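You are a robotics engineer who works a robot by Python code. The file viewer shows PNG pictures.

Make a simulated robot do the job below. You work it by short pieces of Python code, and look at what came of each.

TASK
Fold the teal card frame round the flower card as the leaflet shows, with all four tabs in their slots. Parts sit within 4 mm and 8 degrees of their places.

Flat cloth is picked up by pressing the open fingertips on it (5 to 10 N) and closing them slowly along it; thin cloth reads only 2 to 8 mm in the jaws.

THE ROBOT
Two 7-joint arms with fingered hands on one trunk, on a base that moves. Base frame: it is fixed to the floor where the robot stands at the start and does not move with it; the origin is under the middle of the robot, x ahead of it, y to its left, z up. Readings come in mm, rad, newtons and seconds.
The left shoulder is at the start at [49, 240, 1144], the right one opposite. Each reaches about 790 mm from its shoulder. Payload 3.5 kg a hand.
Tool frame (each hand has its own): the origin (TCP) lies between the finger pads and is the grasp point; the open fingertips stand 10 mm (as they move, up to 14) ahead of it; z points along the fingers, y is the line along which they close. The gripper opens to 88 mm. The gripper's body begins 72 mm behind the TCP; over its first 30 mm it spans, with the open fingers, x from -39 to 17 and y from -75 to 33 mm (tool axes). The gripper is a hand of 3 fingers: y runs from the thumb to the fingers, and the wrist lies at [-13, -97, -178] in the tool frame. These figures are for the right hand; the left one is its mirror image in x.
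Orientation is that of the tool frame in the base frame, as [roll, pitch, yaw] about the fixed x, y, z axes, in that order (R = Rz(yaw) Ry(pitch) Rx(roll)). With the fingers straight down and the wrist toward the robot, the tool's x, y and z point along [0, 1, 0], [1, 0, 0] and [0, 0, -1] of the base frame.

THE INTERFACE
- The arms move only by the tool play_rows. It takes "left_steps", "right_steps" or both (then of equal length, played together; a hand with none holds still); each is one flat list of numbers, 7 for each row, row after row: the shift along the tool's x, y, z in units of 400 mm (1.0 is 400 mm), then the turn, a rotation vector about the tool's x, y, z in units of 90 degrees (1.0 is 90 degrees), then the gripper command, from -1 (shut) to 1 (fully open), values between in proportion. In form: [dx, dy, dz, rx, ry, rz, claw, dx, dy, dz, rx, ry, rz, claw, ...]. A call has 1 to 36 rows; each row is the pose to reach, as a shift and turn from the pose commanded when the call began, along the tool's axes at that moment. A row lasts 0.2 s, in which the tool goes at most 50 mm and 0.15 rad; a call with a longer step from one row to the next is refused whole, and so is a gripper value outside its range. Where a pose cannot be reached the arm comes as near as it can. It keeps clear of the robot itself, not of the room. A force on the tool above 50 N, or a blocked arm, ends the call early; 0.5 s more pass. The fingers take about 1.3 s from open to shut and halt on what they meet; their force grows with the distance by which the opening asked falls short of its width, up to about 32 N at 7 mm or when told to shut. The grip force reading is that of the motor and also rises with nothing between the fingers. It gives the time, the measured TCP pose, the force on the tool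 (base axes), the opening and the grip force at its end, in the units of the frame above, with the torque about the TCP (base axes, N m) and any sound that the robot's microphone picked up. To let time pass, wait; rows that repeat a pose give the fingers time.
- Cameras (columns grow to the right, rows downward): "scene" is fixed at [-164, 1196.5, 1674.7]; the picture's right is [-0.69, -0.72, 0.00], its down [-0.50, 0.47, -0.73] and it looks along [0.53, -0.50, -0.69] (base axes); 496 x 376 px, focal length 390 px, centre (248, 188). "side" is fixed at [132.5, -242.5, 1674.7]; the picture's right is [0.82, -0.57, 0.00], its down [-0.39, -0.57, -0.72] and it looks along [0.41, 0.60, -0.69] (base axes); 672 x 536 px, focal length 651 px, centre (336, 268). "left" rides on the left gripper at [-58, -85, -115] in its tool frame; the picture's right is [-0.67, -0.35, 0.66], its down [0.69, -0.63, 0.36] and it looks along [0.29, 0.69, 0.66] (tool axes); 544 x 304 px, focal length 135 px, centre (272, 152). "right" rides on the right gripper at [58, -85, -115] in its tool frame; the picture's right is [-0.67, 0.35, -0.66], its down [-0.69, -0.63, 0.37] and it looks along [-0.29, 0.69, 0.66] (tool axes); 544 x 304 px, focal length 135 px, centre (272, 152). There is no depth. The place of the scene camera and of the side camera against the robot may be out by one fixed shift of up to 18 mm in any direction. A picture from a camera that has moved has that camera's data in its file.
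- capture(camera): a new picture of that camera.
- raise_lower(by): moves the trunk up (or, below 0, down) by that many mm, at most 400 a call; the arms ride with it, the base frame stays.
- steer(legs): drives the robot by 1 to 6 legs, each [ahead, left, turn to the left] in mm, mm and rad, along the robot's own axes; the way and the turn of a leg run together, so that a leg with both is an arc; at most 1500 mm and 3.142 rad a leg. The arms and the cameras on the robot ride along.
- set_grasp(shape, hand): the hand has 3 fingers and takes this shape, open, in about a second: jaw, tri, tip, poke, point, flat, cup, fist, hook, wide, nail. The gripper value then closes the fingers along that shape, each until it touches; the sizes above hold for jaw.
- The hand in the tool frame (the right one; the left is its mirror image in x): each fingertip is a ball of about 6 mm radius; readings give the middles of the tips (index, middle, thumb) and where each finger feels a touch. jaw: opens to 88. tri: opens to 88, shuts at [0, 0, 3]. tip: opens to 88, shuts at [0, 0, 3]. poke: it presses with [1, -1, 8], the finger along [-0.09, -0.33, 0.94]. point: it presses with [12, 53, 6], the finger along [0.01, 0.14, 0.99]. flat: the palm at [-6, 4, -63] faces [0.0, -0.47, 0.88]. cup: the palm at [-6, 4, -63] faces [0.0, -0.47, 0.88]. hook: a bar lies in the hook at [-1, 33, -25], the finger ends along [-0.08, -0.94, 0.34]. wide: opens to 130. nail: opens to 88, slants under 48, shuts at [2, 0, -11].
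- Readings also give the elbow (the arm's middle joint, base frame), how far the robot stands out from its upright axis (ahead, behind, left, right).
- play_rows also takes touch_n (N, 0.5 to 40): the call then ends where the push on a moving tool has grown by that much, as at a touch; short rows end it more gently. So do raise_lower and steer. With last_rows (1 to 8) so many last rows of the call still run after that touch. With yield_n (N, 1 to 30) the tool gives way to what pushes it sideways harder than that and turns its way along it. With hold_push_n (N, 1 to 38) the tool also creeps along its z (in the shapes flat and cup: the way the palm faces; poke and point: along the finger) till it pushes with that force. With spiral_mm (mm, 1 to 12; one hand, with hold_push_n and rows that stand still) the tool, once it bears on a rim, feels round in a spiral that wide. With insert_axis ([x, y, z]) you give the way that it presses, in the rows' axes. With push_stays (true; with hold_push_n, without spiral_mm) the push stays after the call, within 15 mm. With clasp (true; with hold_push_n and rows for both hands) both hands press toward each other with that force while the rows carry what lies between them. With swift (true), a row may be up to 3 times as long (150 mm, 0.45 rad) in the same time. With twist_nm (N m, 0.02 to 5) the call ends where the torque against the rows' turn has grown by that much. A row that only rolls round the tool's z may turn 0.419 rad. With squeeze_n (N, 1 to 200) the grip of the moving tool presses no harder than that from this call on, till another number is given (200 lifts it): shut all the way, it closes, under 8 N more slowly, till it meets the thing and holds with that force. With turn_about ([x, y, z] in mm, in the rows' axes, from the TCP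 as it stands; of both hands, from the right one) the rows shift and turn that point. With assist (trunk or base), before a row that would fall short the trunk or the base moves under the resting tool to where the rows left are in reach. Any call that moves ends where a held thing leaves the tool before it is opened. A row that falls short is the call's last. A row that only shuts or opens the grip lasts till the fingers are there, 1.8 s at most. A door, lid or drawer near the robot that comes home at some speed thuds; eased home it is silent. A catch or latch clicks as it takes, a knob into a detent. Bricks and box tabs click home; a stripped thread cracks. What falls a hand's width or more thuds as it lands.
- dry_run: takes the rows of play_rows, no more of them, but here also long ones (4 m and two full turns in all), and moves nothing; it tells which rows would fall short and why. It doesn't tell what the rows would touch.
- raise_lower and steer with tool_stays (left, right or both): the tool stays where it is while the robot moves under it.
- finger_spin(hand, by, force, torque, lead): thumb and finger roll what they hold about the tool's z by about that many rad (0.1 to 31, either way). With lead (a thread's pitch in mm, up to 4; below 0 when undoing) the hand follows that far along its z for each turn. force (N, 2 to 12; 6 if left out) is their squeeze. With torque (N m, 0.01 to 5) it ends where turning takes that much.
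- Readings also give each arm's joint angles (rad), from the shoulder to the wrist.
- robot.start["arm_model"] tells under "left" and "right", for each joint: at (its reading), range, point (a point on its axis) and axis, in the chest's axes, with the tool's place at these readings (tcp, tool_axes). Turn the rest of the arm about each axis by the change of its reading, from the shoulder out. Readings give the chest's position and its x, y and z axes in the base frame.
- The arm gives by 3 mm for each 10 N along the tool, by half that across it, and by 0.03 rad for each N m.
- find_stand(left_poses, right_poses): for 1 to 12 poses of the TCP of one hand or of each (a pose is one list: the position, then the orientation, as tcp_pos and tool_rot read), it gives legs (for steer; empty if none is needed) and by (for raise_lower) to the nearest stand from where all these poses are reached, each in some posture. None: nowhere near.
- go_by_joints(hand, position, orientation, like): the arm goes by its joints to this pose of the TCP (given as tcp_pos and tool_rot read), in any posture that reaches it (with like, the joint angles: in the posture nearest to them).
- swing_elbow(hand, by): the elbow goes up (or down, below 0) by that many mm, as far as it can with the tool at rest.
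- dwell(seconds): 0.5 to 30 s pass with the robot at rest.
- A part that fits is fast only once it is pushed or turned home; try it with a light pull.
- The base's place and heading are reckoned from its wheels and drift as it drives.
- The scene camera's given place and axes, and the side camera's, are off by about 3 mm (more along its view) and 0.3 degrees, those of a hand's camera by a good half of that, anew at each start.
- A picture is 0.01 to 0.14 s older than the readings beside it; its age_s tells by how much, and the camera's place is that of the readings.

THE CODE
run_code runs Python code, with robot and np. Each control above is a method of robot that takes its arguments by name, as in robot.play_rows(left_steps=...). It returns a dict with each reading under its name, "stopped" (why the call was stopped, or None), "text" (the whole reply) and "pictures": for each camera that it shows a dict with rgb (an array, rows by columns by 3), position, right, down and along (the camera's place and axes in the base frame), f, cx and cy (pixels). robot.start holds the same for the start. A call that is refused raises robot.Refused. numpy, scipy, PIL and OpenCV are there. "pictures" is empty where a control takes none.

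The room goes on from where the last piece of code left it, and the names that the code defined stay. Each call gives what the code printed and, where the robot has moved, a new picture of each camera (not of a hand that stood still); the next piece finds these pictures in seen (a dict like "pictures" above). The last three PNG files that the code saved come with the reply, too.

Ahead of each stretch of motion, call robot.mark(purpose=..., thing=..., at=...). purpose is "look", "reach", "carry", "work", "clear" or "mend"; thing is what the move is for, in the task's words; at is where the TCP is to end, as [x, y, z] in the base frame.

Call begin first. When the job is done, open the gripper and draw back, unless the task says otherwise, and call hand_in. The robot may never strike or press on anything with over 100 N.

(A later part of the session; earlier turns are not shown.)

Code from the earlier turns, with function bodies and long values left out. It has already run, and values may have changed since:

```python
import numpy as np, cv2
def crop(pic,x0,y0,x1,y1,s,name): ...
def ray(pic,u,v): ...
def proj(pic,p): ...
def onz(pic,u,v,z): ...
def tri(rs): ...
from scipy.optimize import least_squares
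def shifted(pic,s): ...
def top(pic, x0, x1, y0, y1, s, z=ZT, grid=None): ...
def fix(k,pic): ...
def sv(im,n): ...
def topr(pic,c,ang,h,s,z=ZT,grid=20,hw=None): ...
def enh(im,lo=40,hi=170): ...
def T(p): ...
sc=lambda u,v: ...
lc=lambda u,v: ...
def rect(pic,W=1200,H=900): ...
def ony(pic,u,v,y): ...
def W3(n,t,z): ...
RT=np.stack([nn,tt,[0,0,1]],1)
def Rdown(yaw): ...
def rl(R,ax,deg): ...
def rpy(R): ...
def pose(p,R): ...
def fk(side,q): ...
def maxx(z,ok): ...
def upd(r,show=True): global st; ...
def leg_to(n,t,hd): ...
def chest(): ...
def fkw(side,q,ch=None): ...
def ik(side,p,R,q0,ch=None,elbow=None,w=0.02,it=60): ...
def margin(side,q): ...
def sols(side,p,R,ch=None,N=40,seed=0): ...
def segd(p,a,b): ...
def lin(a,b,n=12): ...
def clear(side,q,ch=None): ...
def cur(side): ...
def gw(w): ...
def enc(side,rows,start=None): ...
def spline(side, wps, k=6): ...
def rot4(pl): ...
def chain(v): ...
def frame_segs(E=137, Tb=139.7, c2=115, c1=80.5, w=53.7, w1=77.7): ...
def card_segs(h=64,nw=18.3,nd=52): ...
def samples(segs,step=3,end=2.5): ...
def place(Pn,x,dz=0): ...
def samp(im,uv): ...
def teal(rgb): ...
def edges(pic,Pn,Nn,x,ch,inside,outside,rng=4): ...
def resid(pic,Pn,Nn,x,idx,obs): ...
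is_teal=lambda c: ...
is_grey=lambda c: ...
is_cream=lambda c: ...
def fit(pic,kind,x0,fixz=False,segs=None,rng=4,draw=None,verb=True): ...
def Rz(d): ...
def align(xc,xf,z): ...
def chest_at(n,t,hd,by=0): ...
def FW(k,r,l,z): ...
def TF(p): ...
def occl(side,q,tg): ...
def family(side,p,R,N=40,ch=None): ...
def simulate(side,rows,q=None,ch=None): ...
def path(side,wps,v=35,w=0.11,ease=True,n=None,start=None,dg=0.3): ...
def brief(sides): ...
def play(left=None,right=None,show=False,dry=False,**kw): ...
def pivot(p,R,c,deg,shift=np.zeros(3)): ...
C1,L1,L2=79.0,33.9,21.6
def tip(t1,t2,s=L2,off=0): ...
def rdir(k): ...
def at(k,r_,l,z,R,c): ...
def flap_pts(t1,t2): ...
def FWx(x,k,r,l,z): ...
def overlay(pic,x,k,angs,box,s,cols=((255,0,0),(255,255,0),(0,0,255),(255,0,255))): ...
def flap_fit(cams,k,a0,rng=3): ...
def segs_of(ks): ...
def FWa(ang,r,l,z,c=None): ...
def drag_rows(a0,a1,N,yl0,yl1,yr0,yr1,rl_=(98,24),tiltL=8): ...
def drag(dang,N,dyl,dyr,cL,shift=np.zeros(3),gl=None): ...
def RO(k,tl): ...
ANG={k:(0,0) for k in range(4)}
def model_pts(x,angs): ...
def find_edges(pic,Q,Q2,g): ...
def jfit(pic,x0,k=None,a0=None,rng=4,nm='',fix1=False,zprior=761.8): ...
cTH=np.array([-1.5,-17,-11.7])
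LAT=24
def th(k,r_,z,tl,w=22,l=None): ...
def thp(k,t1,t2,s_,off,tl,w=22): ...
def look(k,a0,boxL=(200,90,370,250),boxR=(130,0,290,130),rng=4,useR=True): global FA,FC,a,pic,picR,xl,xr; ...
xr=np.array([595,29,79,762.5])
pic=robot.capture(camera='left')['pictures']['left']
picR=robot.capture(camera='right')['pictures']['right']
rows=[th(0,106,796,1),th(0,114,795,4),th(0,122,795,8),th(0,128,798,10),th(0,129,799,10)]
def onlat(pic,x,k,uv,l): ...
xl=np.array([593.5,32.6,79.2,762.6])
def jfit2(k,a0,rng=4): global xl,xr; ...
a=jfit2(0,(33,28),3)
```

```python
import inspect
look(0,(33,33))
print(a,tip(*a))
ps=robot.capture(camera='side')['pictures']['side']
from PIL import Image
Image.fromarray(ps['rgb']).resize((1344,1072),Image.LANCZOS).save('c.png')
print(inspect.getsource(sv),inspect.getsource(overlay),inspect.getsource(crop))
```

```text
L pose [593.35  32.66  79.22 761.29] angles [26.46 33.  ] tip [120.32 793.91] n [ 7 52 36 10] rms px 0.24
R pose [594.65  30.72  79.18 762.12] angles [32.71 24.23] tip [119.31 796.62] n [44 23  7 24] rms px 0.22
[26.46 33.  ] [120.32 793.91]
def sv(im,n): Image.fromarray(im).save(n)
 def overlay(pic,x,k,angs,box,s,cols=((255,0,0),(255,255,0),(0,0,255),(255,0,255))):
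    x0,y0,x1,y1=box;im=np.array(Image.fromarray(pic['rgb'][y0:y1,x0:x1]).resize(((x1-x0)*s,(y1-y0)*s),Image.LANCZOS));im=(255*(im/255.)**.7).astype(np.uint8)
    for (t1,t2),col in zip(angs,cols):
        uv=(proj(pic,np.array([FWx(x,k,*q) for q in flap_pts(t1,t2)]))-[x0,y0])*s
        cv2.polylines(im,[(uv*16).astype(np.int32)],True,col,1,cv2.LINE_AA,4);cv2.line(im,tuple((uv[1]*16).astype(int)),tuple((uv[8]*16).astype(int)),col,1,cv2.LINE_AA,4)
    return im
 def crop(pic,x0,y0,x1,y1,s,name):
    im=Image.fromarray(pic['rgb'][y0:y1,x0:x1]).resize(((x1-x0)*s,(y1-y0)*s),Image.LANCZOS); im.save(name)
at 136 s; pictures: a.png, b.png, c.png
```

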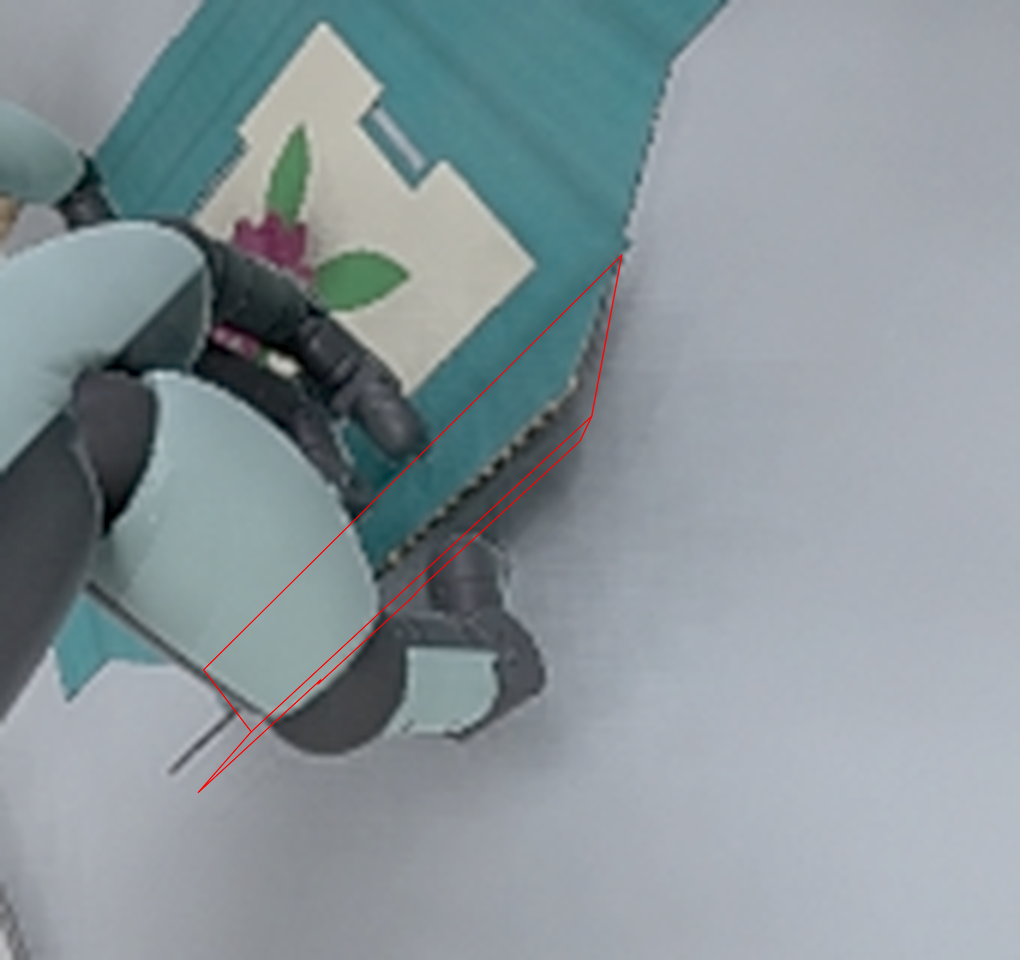

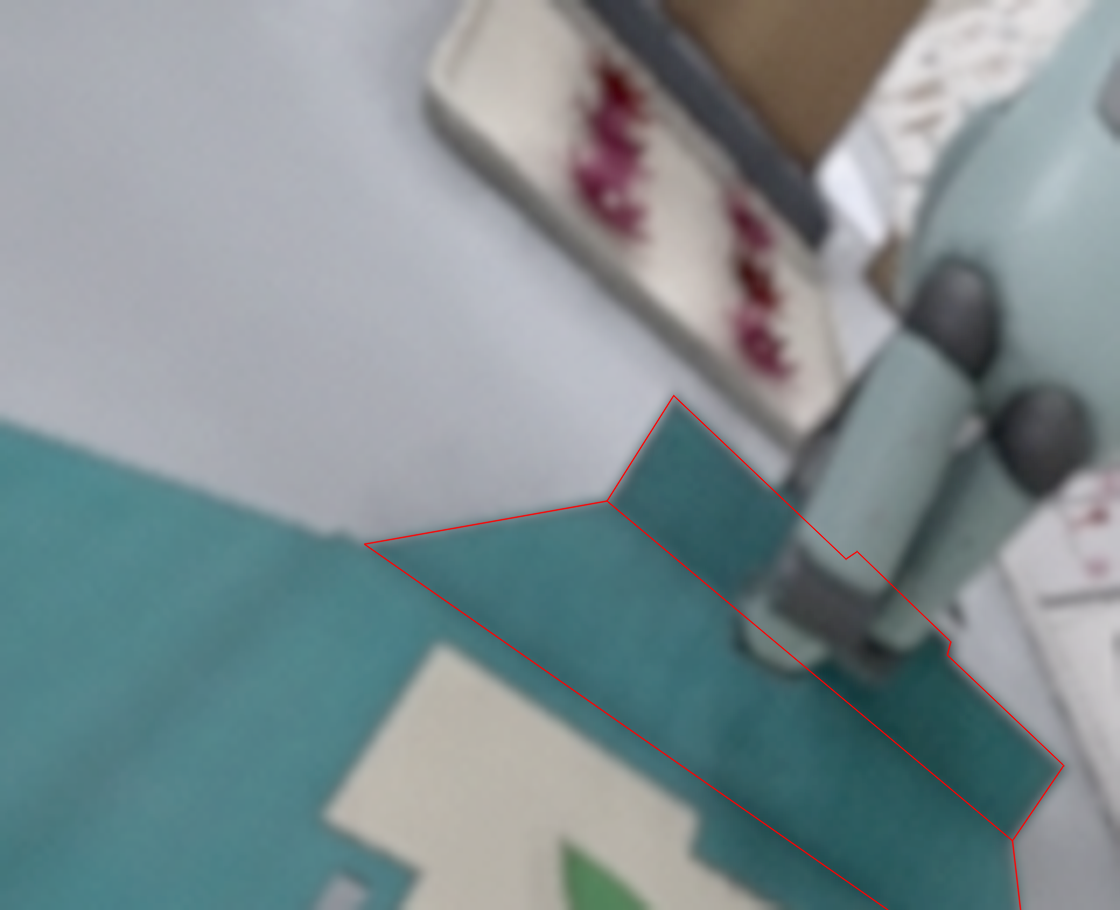

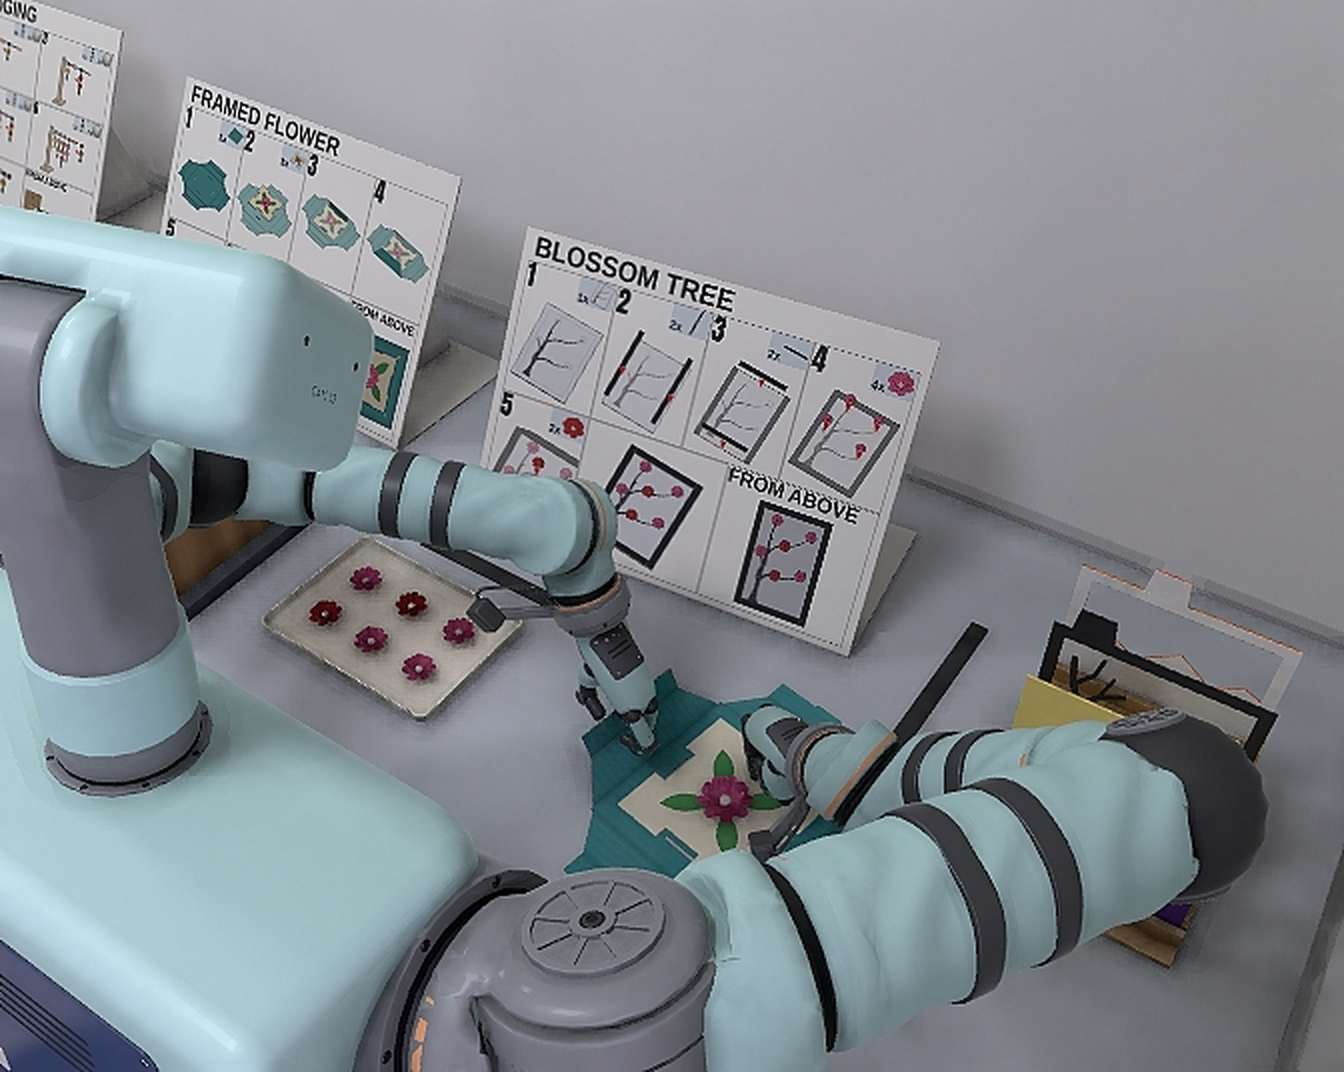

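```python
a=jfit2(0,(33,33),rng=2.5)
FC=xl[:2].copy();FA=xl[2]
def loc(tl,a_,b_):
    t=np.radians(tl);return np.array([-a_*np.cos(t)+b_*np.sin(t),-a_*np.sin(t)-b_*np.cos(t)])
def thA(k,t1,t2,tl,w=22,s=16.0,l=None):
    if t1+t2<=115: q=tip(t1,t2,L2,0.8)+np.array([5.5,2.7])
    else: q=tip(t1,t2,s,0.8)-loc(tl,4.3,7.5)
    return th(k,q[0],q[1],tl,w,l),q
seq=[(a[0],a[1],10),(42,45,10),(46,58,10),(46,69,10),(45,85,10),(43,100,11),(41,115,12),(38,130,13),(35,143,14)]
wps=[]
for s_ in seq:
    r_,q=thA(0,*s_);wps.append(r_);print(s_,q.round(1))
rows=path('left',wps,v=3.2,w=0.05)
print(len(rows))
robot.mark(purpose='work',thing='far flap of the teal frame (outer crease)',at=rows[-1][0].tolist())
r=play(left=rows+[rows[-1]]*2)
pic=robot.capture(camera='left')['pictures']['left'];picR=robot.capture(camera='right')['pictures']['right']
sv(overlay(pic,xl,0,[(35,143)],(200,90,370,250),6),'a.png');sv(overlay(picR,xr,0,[(35,143)],(130,0,290,130),7),'b.png')
```

```text
L [593.35  32.82  79.25 761.33] R [594.68  30.74  79.2  762.15] angles [31.24 32.12] tip [117.67 797.09] n [[8, 52, 36, 10], [44, 23, 7, 24]] rms 0.27
(np.float64(31.24206326582645), np.float64(32.119352599061784), 10) [123.9 799.4]
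(42, 45, 10) [111.6 807.1]
(46, 58, 10) [103.6 808.4]
(46, 69, 10) [ 99.6 807.2]
(45, 85, 10) [ 96.2 805.1]
(43, 100, 11) [ 94.3 801.8]
(41, 115, 12) [ 92.9 797.9]
(38, 130, 13) [ 92.7 793.5]
(35, 143, 14) [ 93.2 789.3]
19
t 140.7 stopped: None {'left_mean force': [-0.76, 1.73, 0.64], 'left_touch': [None, None, [-1.0, -13.2, -14.5]], 'right_mean force': [0.28, -0.18, 7.99], 'right_still pressing with': 8, 'right_touch': [[2.4, 6.1, 9.0], None, None], "left joints allow a turn about the tool's z of": [2.094, -2.443]}
left TF [ 77.9  22.9 773.6] dev [-0.7 -1.4 -0.2] F [-0.3  1.2  1.2] w 23.0 gf 0.0 elb [ 488.  424. 1018.] q [1.157, 0.497, -1.239, 1.545, 1.691, -1.306, -0.215]
   tips [[-1.3, 16.9, -10.5], [-1.2, -17.3, -12.5]] -> idx [ 58.9  24.2 779.8] th [ 91.7  24.2 789.9]
   left touch at ['-', '-', [87.2, 24.0, 790.8]]
   right touch at [[3.6, -39.2, 763.0], '-', '-']
at 141 s; pictures: scene, left, side, a.png, b.png
```

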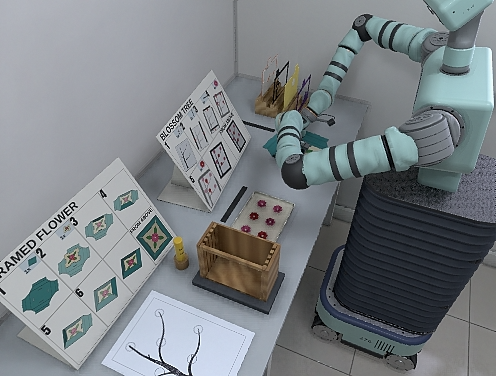

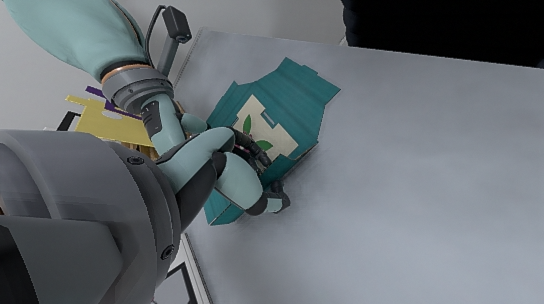

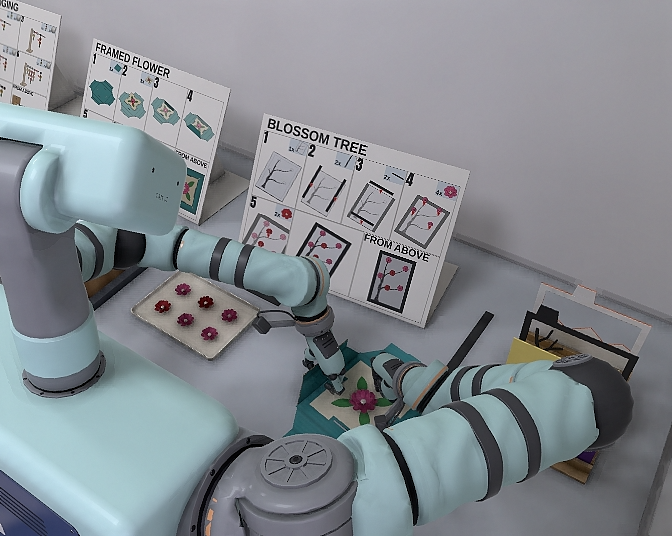

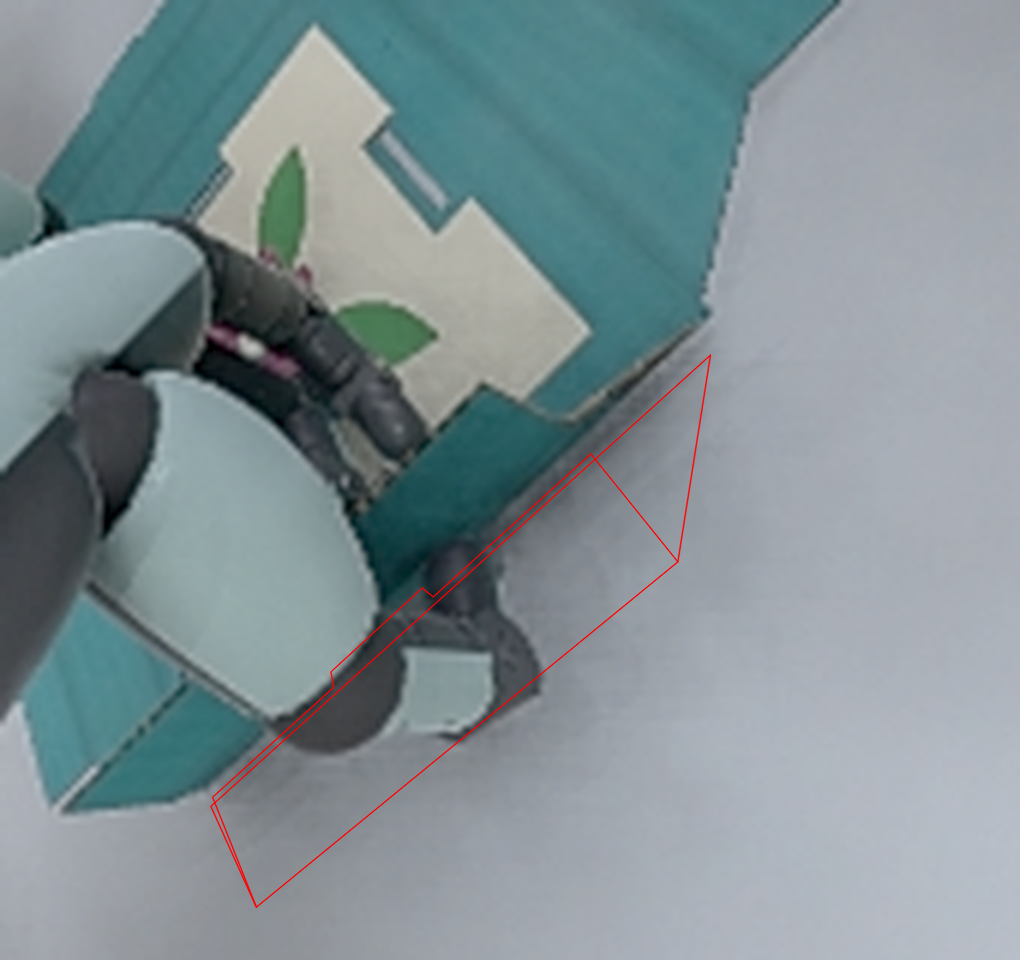

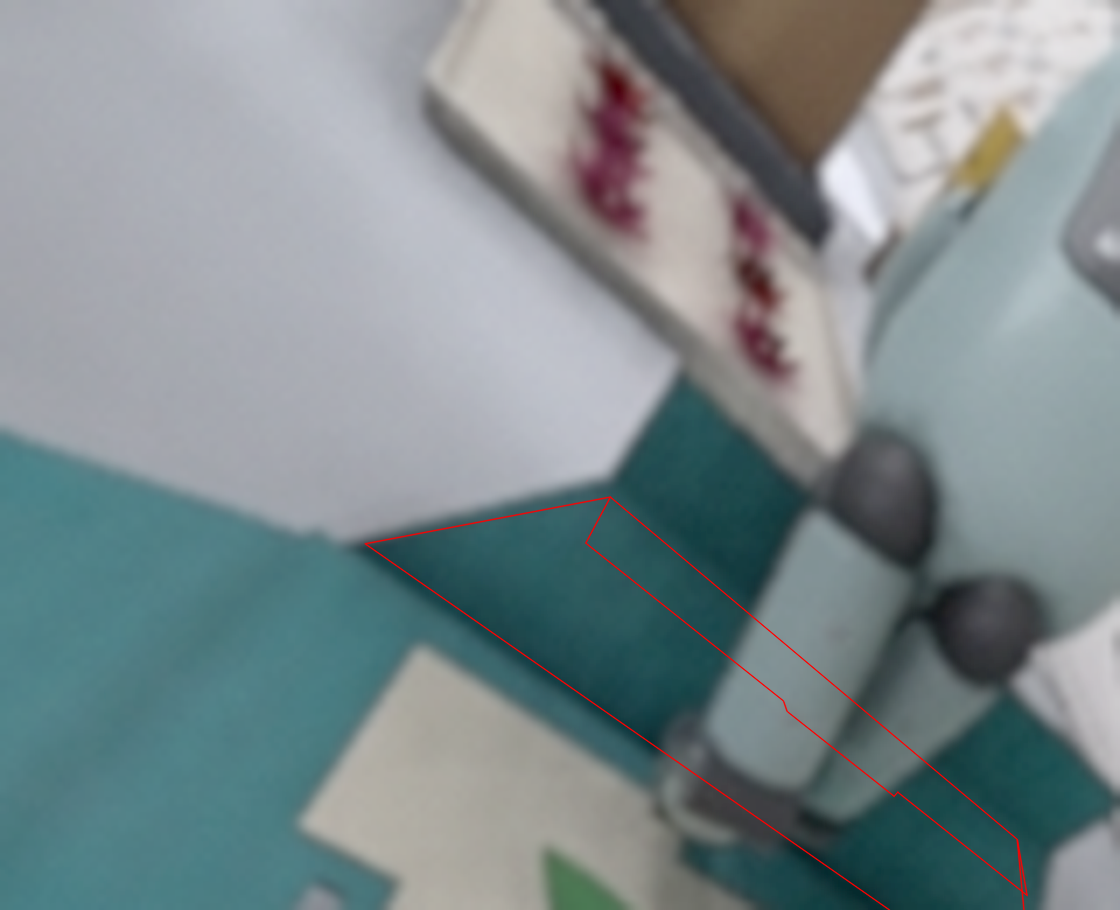

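```python
d=np.array([np.cos(np.radians(FA)),np.sin(np.radians(FA))])
xl[:2]-=d*5;xr[:2]-=d*4
a=jfit2(0,(85,35),rng=5)
a=jfit2(0,tuple(a),rng=2.5)
sv(overlay(pic,xl,0,[a],(200,90,370,250),6),'a.png');sv(overlay(picR,xr,0,[a],(130,0,290,130),7),'b.png')
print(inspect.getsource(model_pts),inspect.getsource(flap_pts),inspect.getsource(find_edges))
```

```text
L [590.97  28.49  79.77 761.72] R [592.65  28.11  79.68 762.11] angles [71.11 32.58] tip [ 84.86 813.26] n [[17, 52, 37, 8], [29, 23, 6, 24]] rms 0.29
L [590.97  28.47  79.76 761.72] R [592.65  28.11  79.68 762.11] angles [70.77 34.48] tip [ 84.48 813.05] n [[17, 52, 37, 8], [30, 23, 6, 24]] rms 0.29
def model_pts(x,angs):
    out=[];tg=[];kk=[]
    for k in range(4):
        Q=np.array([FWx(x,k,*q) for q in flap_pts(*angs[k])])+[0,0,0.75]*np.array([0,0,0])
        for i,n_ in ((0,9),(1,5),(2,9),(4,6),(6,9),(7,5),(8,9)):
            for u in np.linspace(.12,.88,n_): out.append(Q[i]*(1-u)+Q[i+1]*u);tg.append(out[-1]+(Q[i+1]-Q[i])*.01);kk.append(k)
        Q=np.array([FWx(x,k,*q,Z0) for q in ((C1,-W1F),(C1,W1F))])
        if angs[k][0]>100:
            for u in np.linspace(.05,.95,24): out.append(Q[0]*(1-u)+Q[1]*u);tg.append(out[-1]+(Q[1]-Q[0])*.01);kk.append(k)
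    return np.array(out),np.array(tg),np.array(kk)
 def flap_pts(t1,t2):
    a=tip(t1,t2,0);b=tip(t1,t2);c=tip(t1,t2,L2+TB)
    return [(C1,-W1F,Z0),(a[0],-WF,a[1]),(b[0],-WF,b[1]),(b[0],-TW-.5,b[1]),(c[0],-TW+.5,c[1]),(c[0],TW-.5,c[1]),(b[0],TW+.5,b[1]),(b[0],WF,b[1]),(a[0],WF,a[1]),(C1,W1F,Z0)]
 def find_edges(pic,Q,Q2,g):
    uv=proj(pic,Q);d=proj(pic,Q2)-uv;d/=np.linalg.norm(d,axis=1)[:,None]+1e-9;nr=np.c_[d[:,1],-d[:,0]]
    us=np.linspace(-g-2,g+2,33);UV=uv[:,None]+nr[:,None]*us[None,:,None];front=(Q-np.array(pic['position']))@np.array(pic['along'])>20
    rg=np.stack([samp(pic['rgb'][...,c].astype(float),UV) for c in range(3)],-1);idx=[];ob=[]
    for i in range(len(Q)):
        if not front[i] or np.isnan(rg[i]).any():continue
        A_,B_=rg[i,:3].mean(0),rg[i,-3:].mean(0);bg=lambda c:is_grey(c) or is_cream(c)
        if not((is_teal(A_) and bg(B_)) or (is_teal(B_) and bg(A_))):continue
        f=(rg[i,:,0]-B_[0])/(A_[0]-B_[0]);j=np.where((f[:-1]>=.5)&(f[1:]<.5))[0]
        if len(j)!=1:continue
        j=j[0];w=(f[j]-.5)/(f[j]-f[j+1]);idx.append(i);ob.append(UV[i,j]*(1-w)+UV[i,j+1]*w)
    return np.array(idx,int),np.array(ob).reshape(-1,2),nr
at 141 s; pictures: a.png, b.png
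```

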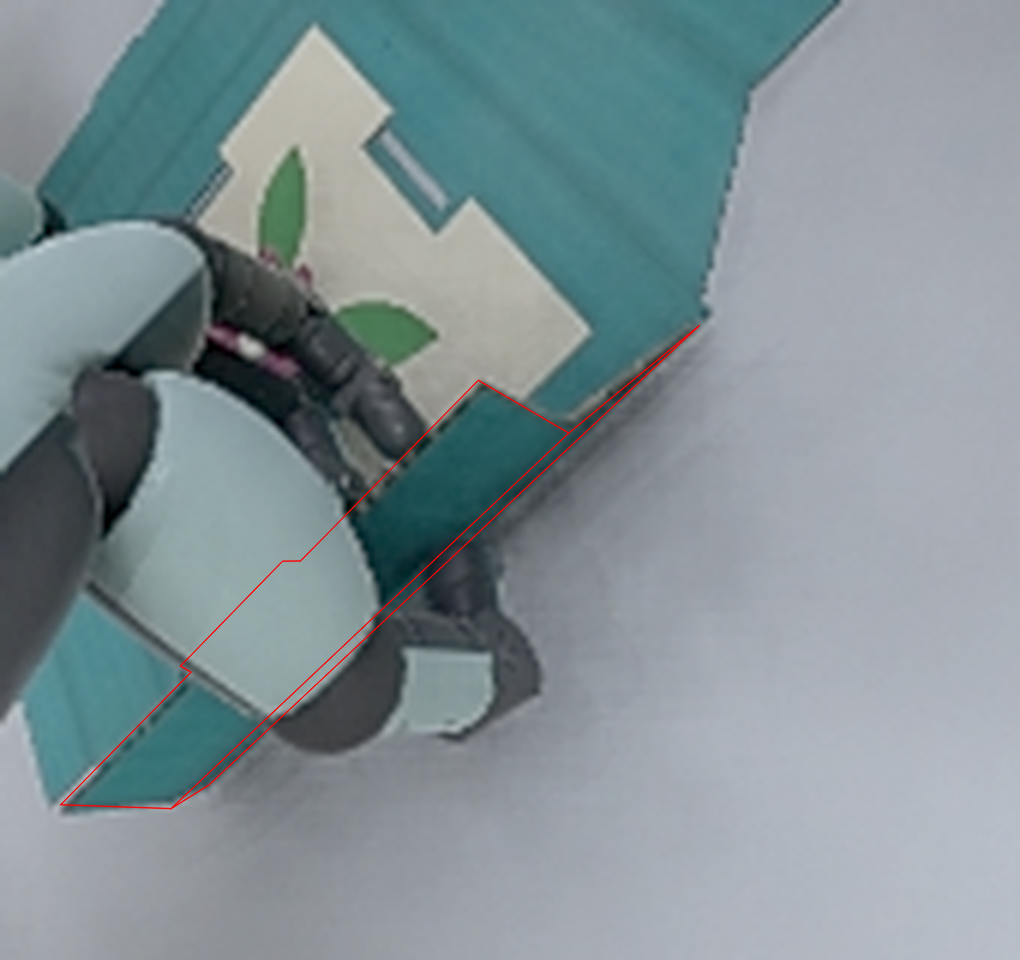

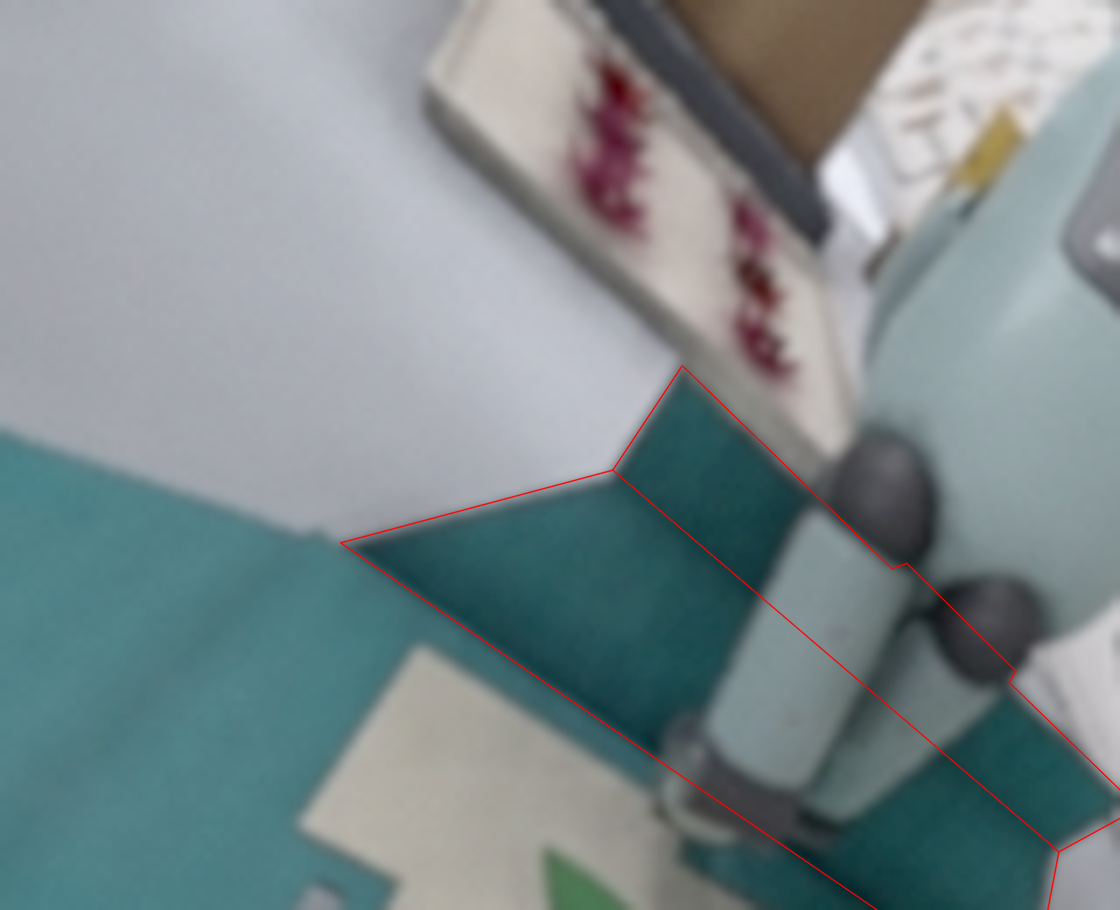

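```python
FC=xl[:2].copy();FA=xl[2]
for nm,pc,x in (('L',pic,xl),('R',picR,xr)):
    c=fit(pc,'card',np.r_[x[:3],x[3]+1.4],fixz=True)
    print(nm,c)
crop(pic,200,70,330,200,8,'a.png');crop(picR,130,60,330,240,6,'b.png')
```

```text
card [593.63  30.29  79.81 763.12] n 44 rms 0.17
   {4: -0.1, 5: -0.0, 6: -0.9, 7: 0.1, 8: 0.4, 9: -0.0}
L [593.63  30.29  79.81 763.12]
card [595.43  30.77  79.61 763.51] n 90 rms 0.41
   {5: -0.0, 6: 1.1, 7: -0.1, 8: -1.0, 9: -0.4, 10: -0.1, 11: -0.6, 12: 0.1, 13: 0.7, 14: -0.1, 15: -0.9}
R [595.43  30.77  79.61 763.51]
at 141 s; pictures: a.png, b.png
```

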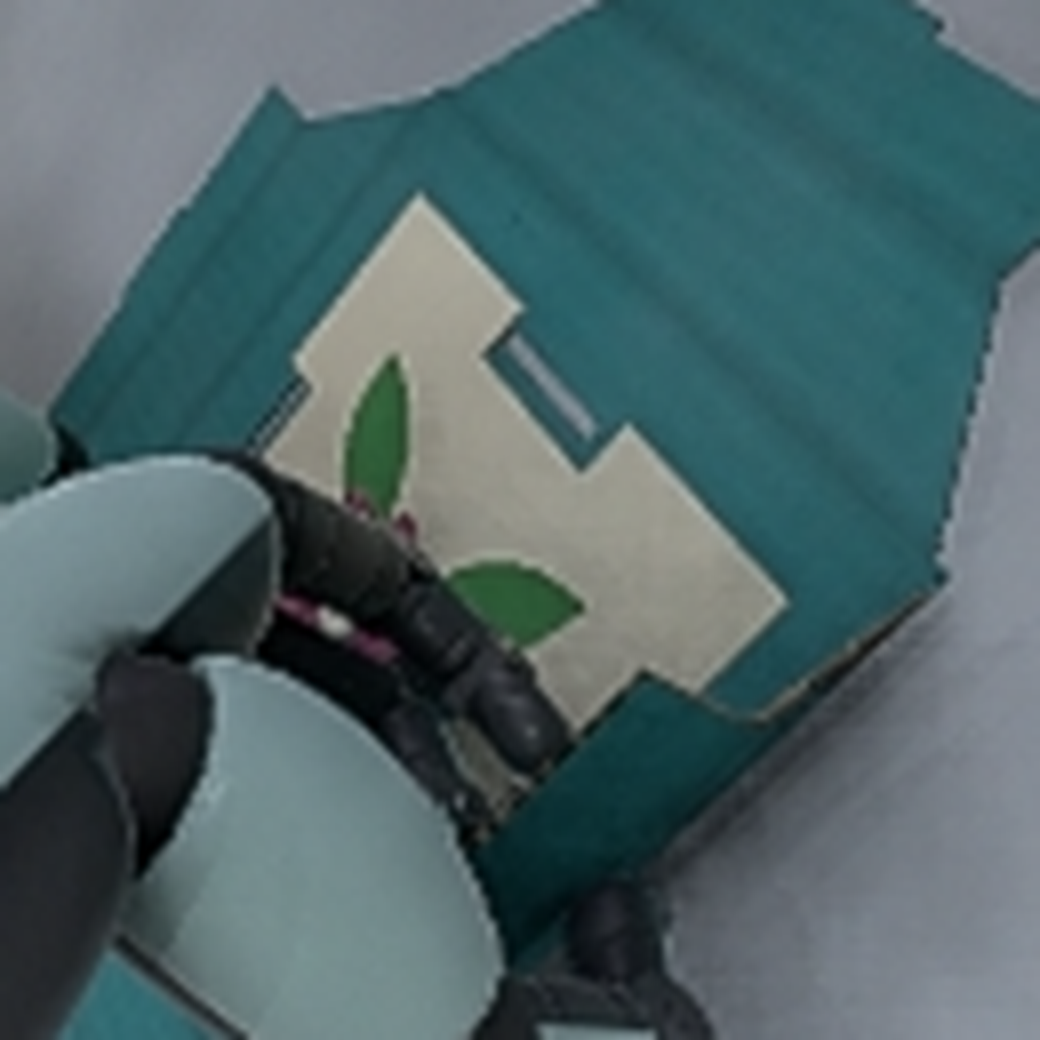

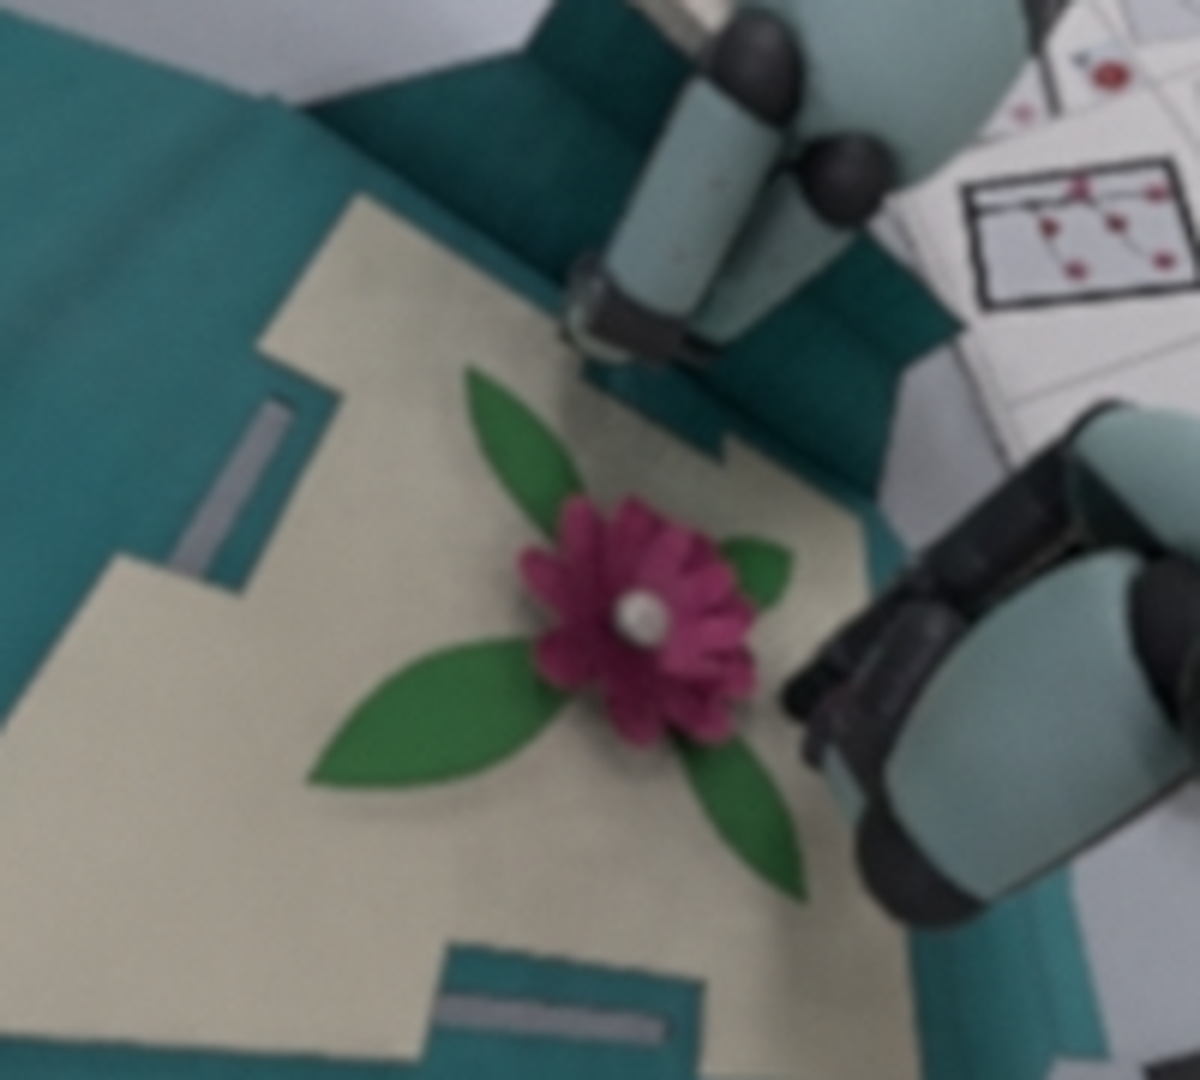

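```python
def rect(pc,x,z,h=80,s=7):
    A=h-(np.arange(2*h*s)+.5)/s;a_,b_=np.meshgrid(A,A,indexing='ij');an=np.radians(x[2])
    n_=x[0]+a_*np.cos(an)-b_*np.sin(an);t_=x[1]+a_*np.sin(an)+b_*np.cos(an)
    Pw=np.stack([n_,t_,np.full_like(n_,z)],-1)@RT.T+W3(0,0,0)
    uv=proj(pc,Pw).astype(np.float32)-.5
    im=cv2.remap(pc['rgb'],uv[...,0],uv[...,1],cv2.INTER_CUBIC).copy();im=(255*(im/255.)**.7).astype(np.uint8)
    px=lambda r_,l_:(int((h-l_)*s),int((h-r_)*s))
    for k in range(4):
        c_,s_=np.cos(k*np.pi/2),np.sin(k*np.pi/2);f=lambda r_,l_:px(r_*c_-l_*s_,r_*s_+l_*c_)
        cv2.polylines(im,[np.array([f(53.75,-16),f(57.25,-16),f(57.25,16),f(53.75,16)])],True,(255,0,0),1)
        cv2.polylines(im,[np.array([f(64,-64),f(64,-18.3),f(52,-18.3),f(52,18.3),f(64,18.3),f(64,64)])],False,(255,255,0),1)
    return im
print(W3(0,0,0),W3(100,0,0),RT)
sv(rect(picR,xr,xr[3]+.7),'a.png');sv(rect(pic,xl,xl[3]+.7),'b.png')
```

```text
[0. 0. 0.] [92.06 39.06  0.  ] [[ 0.92 -0.39  0.  ]
 [ 0.39  0.92  0.  ]
 [ 0.    0.    1.  ]]
at 141 s; pictures: a.png, b.png
```

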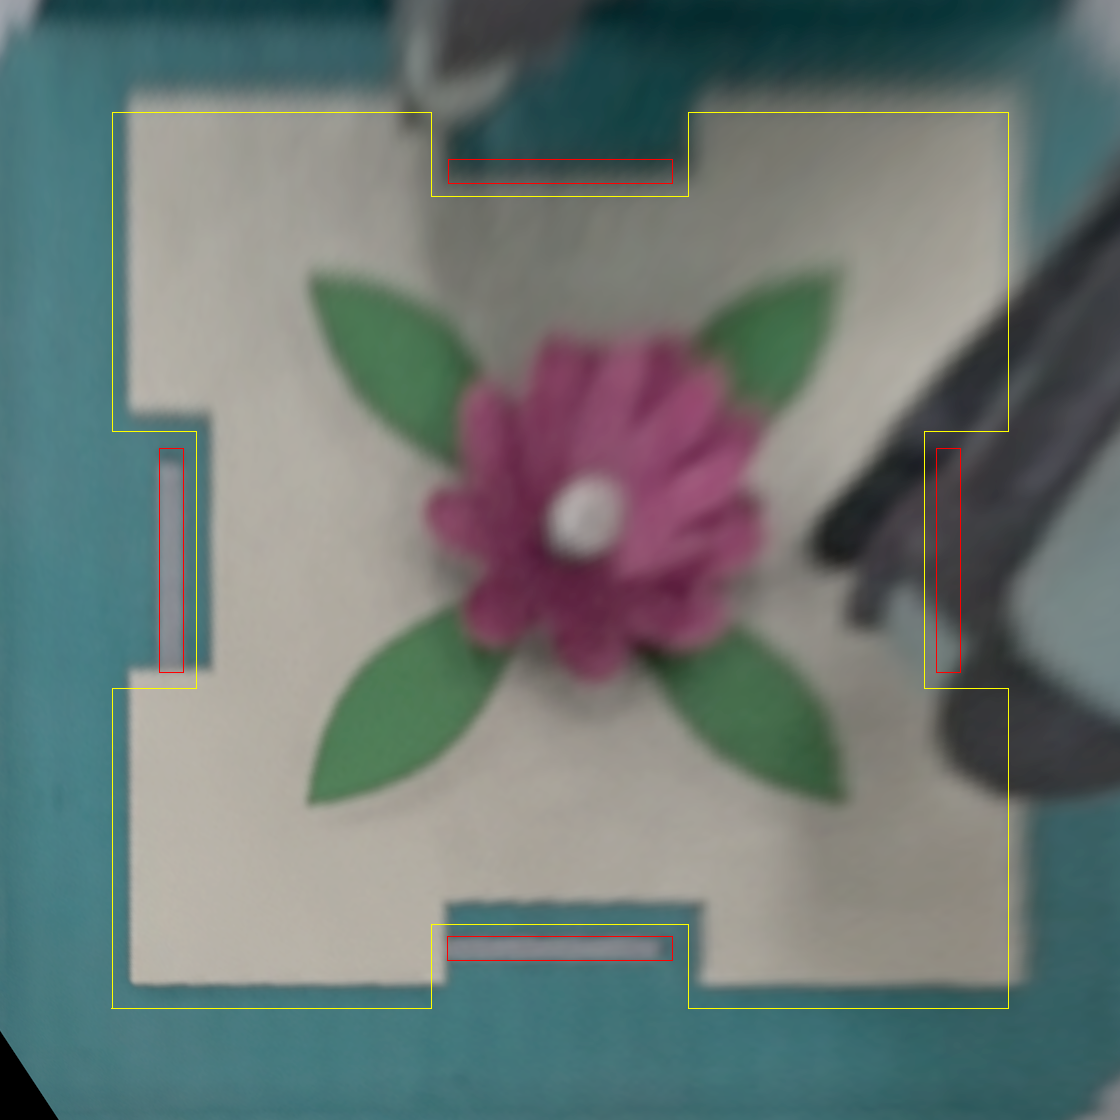

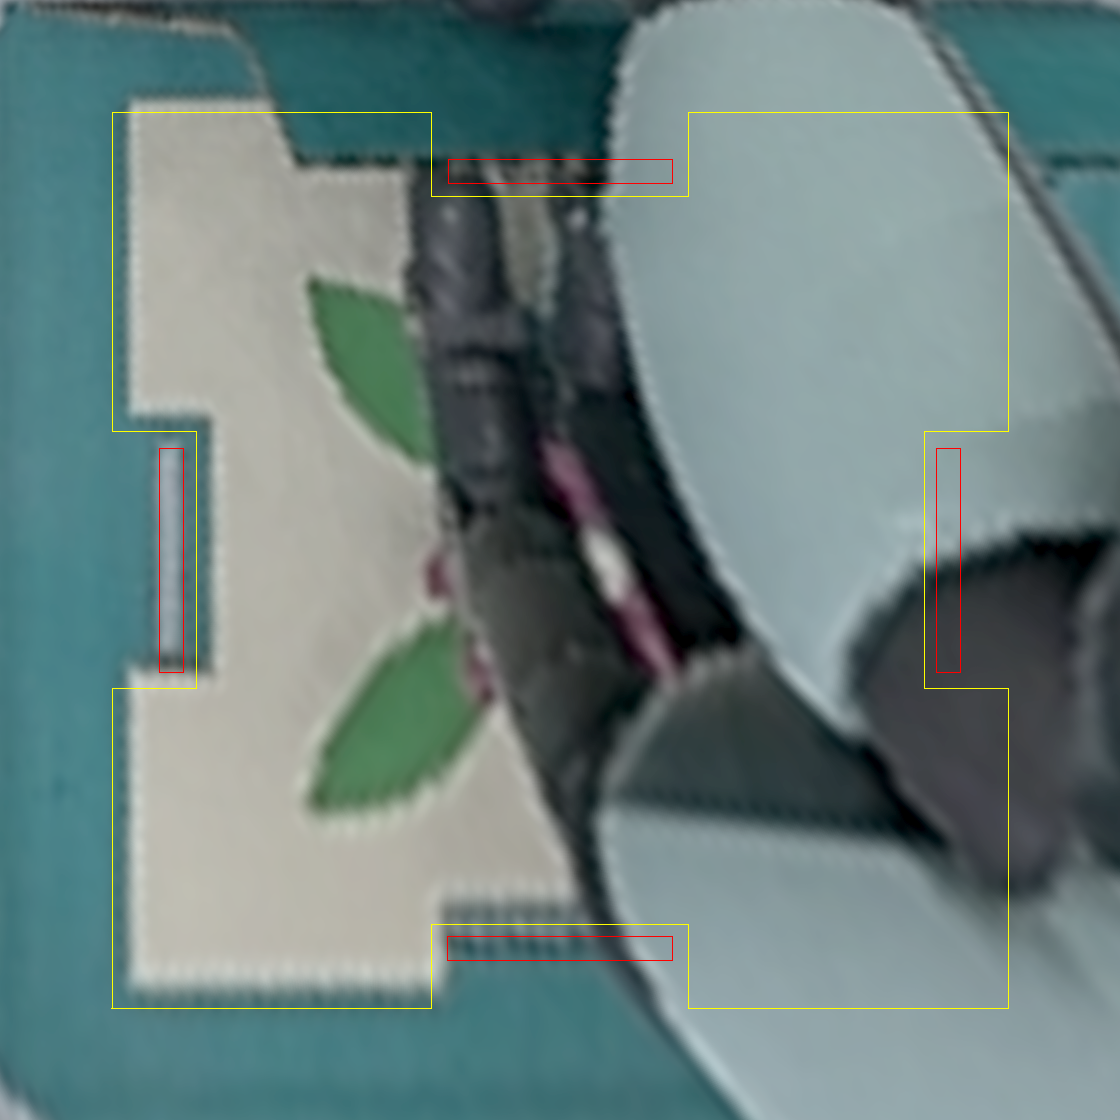

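```python
cIC=np.array([-1.3,16.9,-10.5]);cI2=np.array([-1.8,13.6,-4.4])
def cB(d): return cI2+d*np.array([0,np.cos(np.radians(19)),-np.sin(np.radians(19))])
def ix(k,r_,z,tl,c=cI2,w=22,l=None):
    R=RO(k,tl);return (FW(k,r_,LAT if l is None else l,z)-R@c,R,gw(w))
wps=[th(0,114,792,10),th(0,119,816,3),ix(0,104,816,-4),ix(0,114.5,809.5,-7)]
rows=path('left',spline('left',wps),v=9,w=0.06)
print(len(rows));play(left=rows,dry=True)
for p,R,g in rows: print(TF(p+R@cI2).round(1),TF(p+R@cTH).round(1))
```

```text
10
every row is in reach
[ 72.8  22.6 775.7] [100.9  22.2 789.8]
[ 78.3  23.6 777.7] [106.8  23.2 790.9]
[ 84.2  24.2 783.7] [113.3  23.8 795.8]
[ 86.7  24.3 792.2] [116.2  24.  803. ]
[ 88.4  24.3 800.8] [118.4  24.  810.4]
[ 92.6  24.2 808.5] [123.   23.9 816.5]
[ 99.1  24.1 813. ] [130.   23.8 819.4]
[107.   24.  813.6] [138.1  23.7 818.4]
[112.1  24.  811. ] [143.3  23.7 814.9]
[114.5  24.  809.5] [145.8  23.7 813. ]
at 141 s; pictures: scene, side
```

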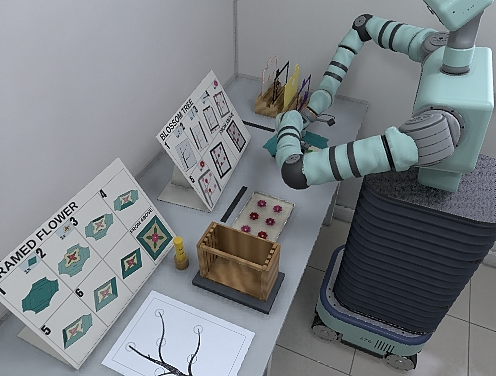

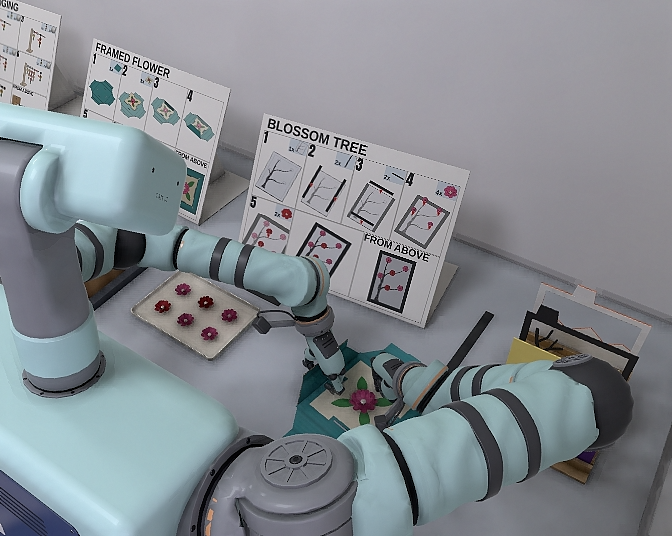

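```python
robot.mark(purpose='reach',thing='edge of the far flap',at=rows[-1][0].tolist())
r=play(left=rows)
def look2(k,a0,rng=5,bl=(170,70,370,250),br=(130,0,290,130)):
    global pic,picR,a,FC,FA
    pic=robot.capture(camera='left')['pictures']['left'];picR=robot.capture(camera='right')['pictures']['right']
    a=jfit2(k,np.array(a0,float),rng=rng);a=jfit2(k,a,rng=2.5);FC=xl[:2].copy();FA=xl[2]
    sv(overlay(pic,xl,k,[a],bl,5),'a.png');sv(overlay(picR,xr,k,[a],br,7),'b.png')
look2(0,(48,34))
```

```text
t 142.9 stopped: None {'right_still pressing with': 8, 'right_touch': [[3.6, 6.2, 8.8], None, None], "left joints allow a turn about the tool's z of": [3.665, -2.618]}
left TF [126.6  23.7 803.1] dev [-1.6 -0.6 -0.4] F [-0.7  0.4 -1. ] w 23.2 gf 0.1 elb [ 443.  496. 1001.] q [0.949, 0.702, -1.0, 1.628, 1.967, -1.182, -0.623]
   tips [[-1.3, 16.9, -10.5], [-2.3, -17.4, -12.0]] -> idx [111.1  24.9 815.5] th [145.3  25.9 813. ]
   right touch at [[8.4, -39.7, 763.2], '-', '-']
L [592.68  30.06  79.84 762.69] R [592.75  28.24  79.7  762.13] angles [39.79 42.39] tip [107.99 803.29] n [[9, 52, 34, 1], [46, 23, 6, 24]] rms 0.29
L [592.68  30.06  79.84 762.69] R [592.75  28.24  79.7  762.13] angles [39.78 42.4 ] tip [107.99 803.29] n [[9, 52, 34, 1], [46, 23, 6, 24]] rms 0.29
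at 143 s; pictures: scene, left, side, a.png, b.png
```

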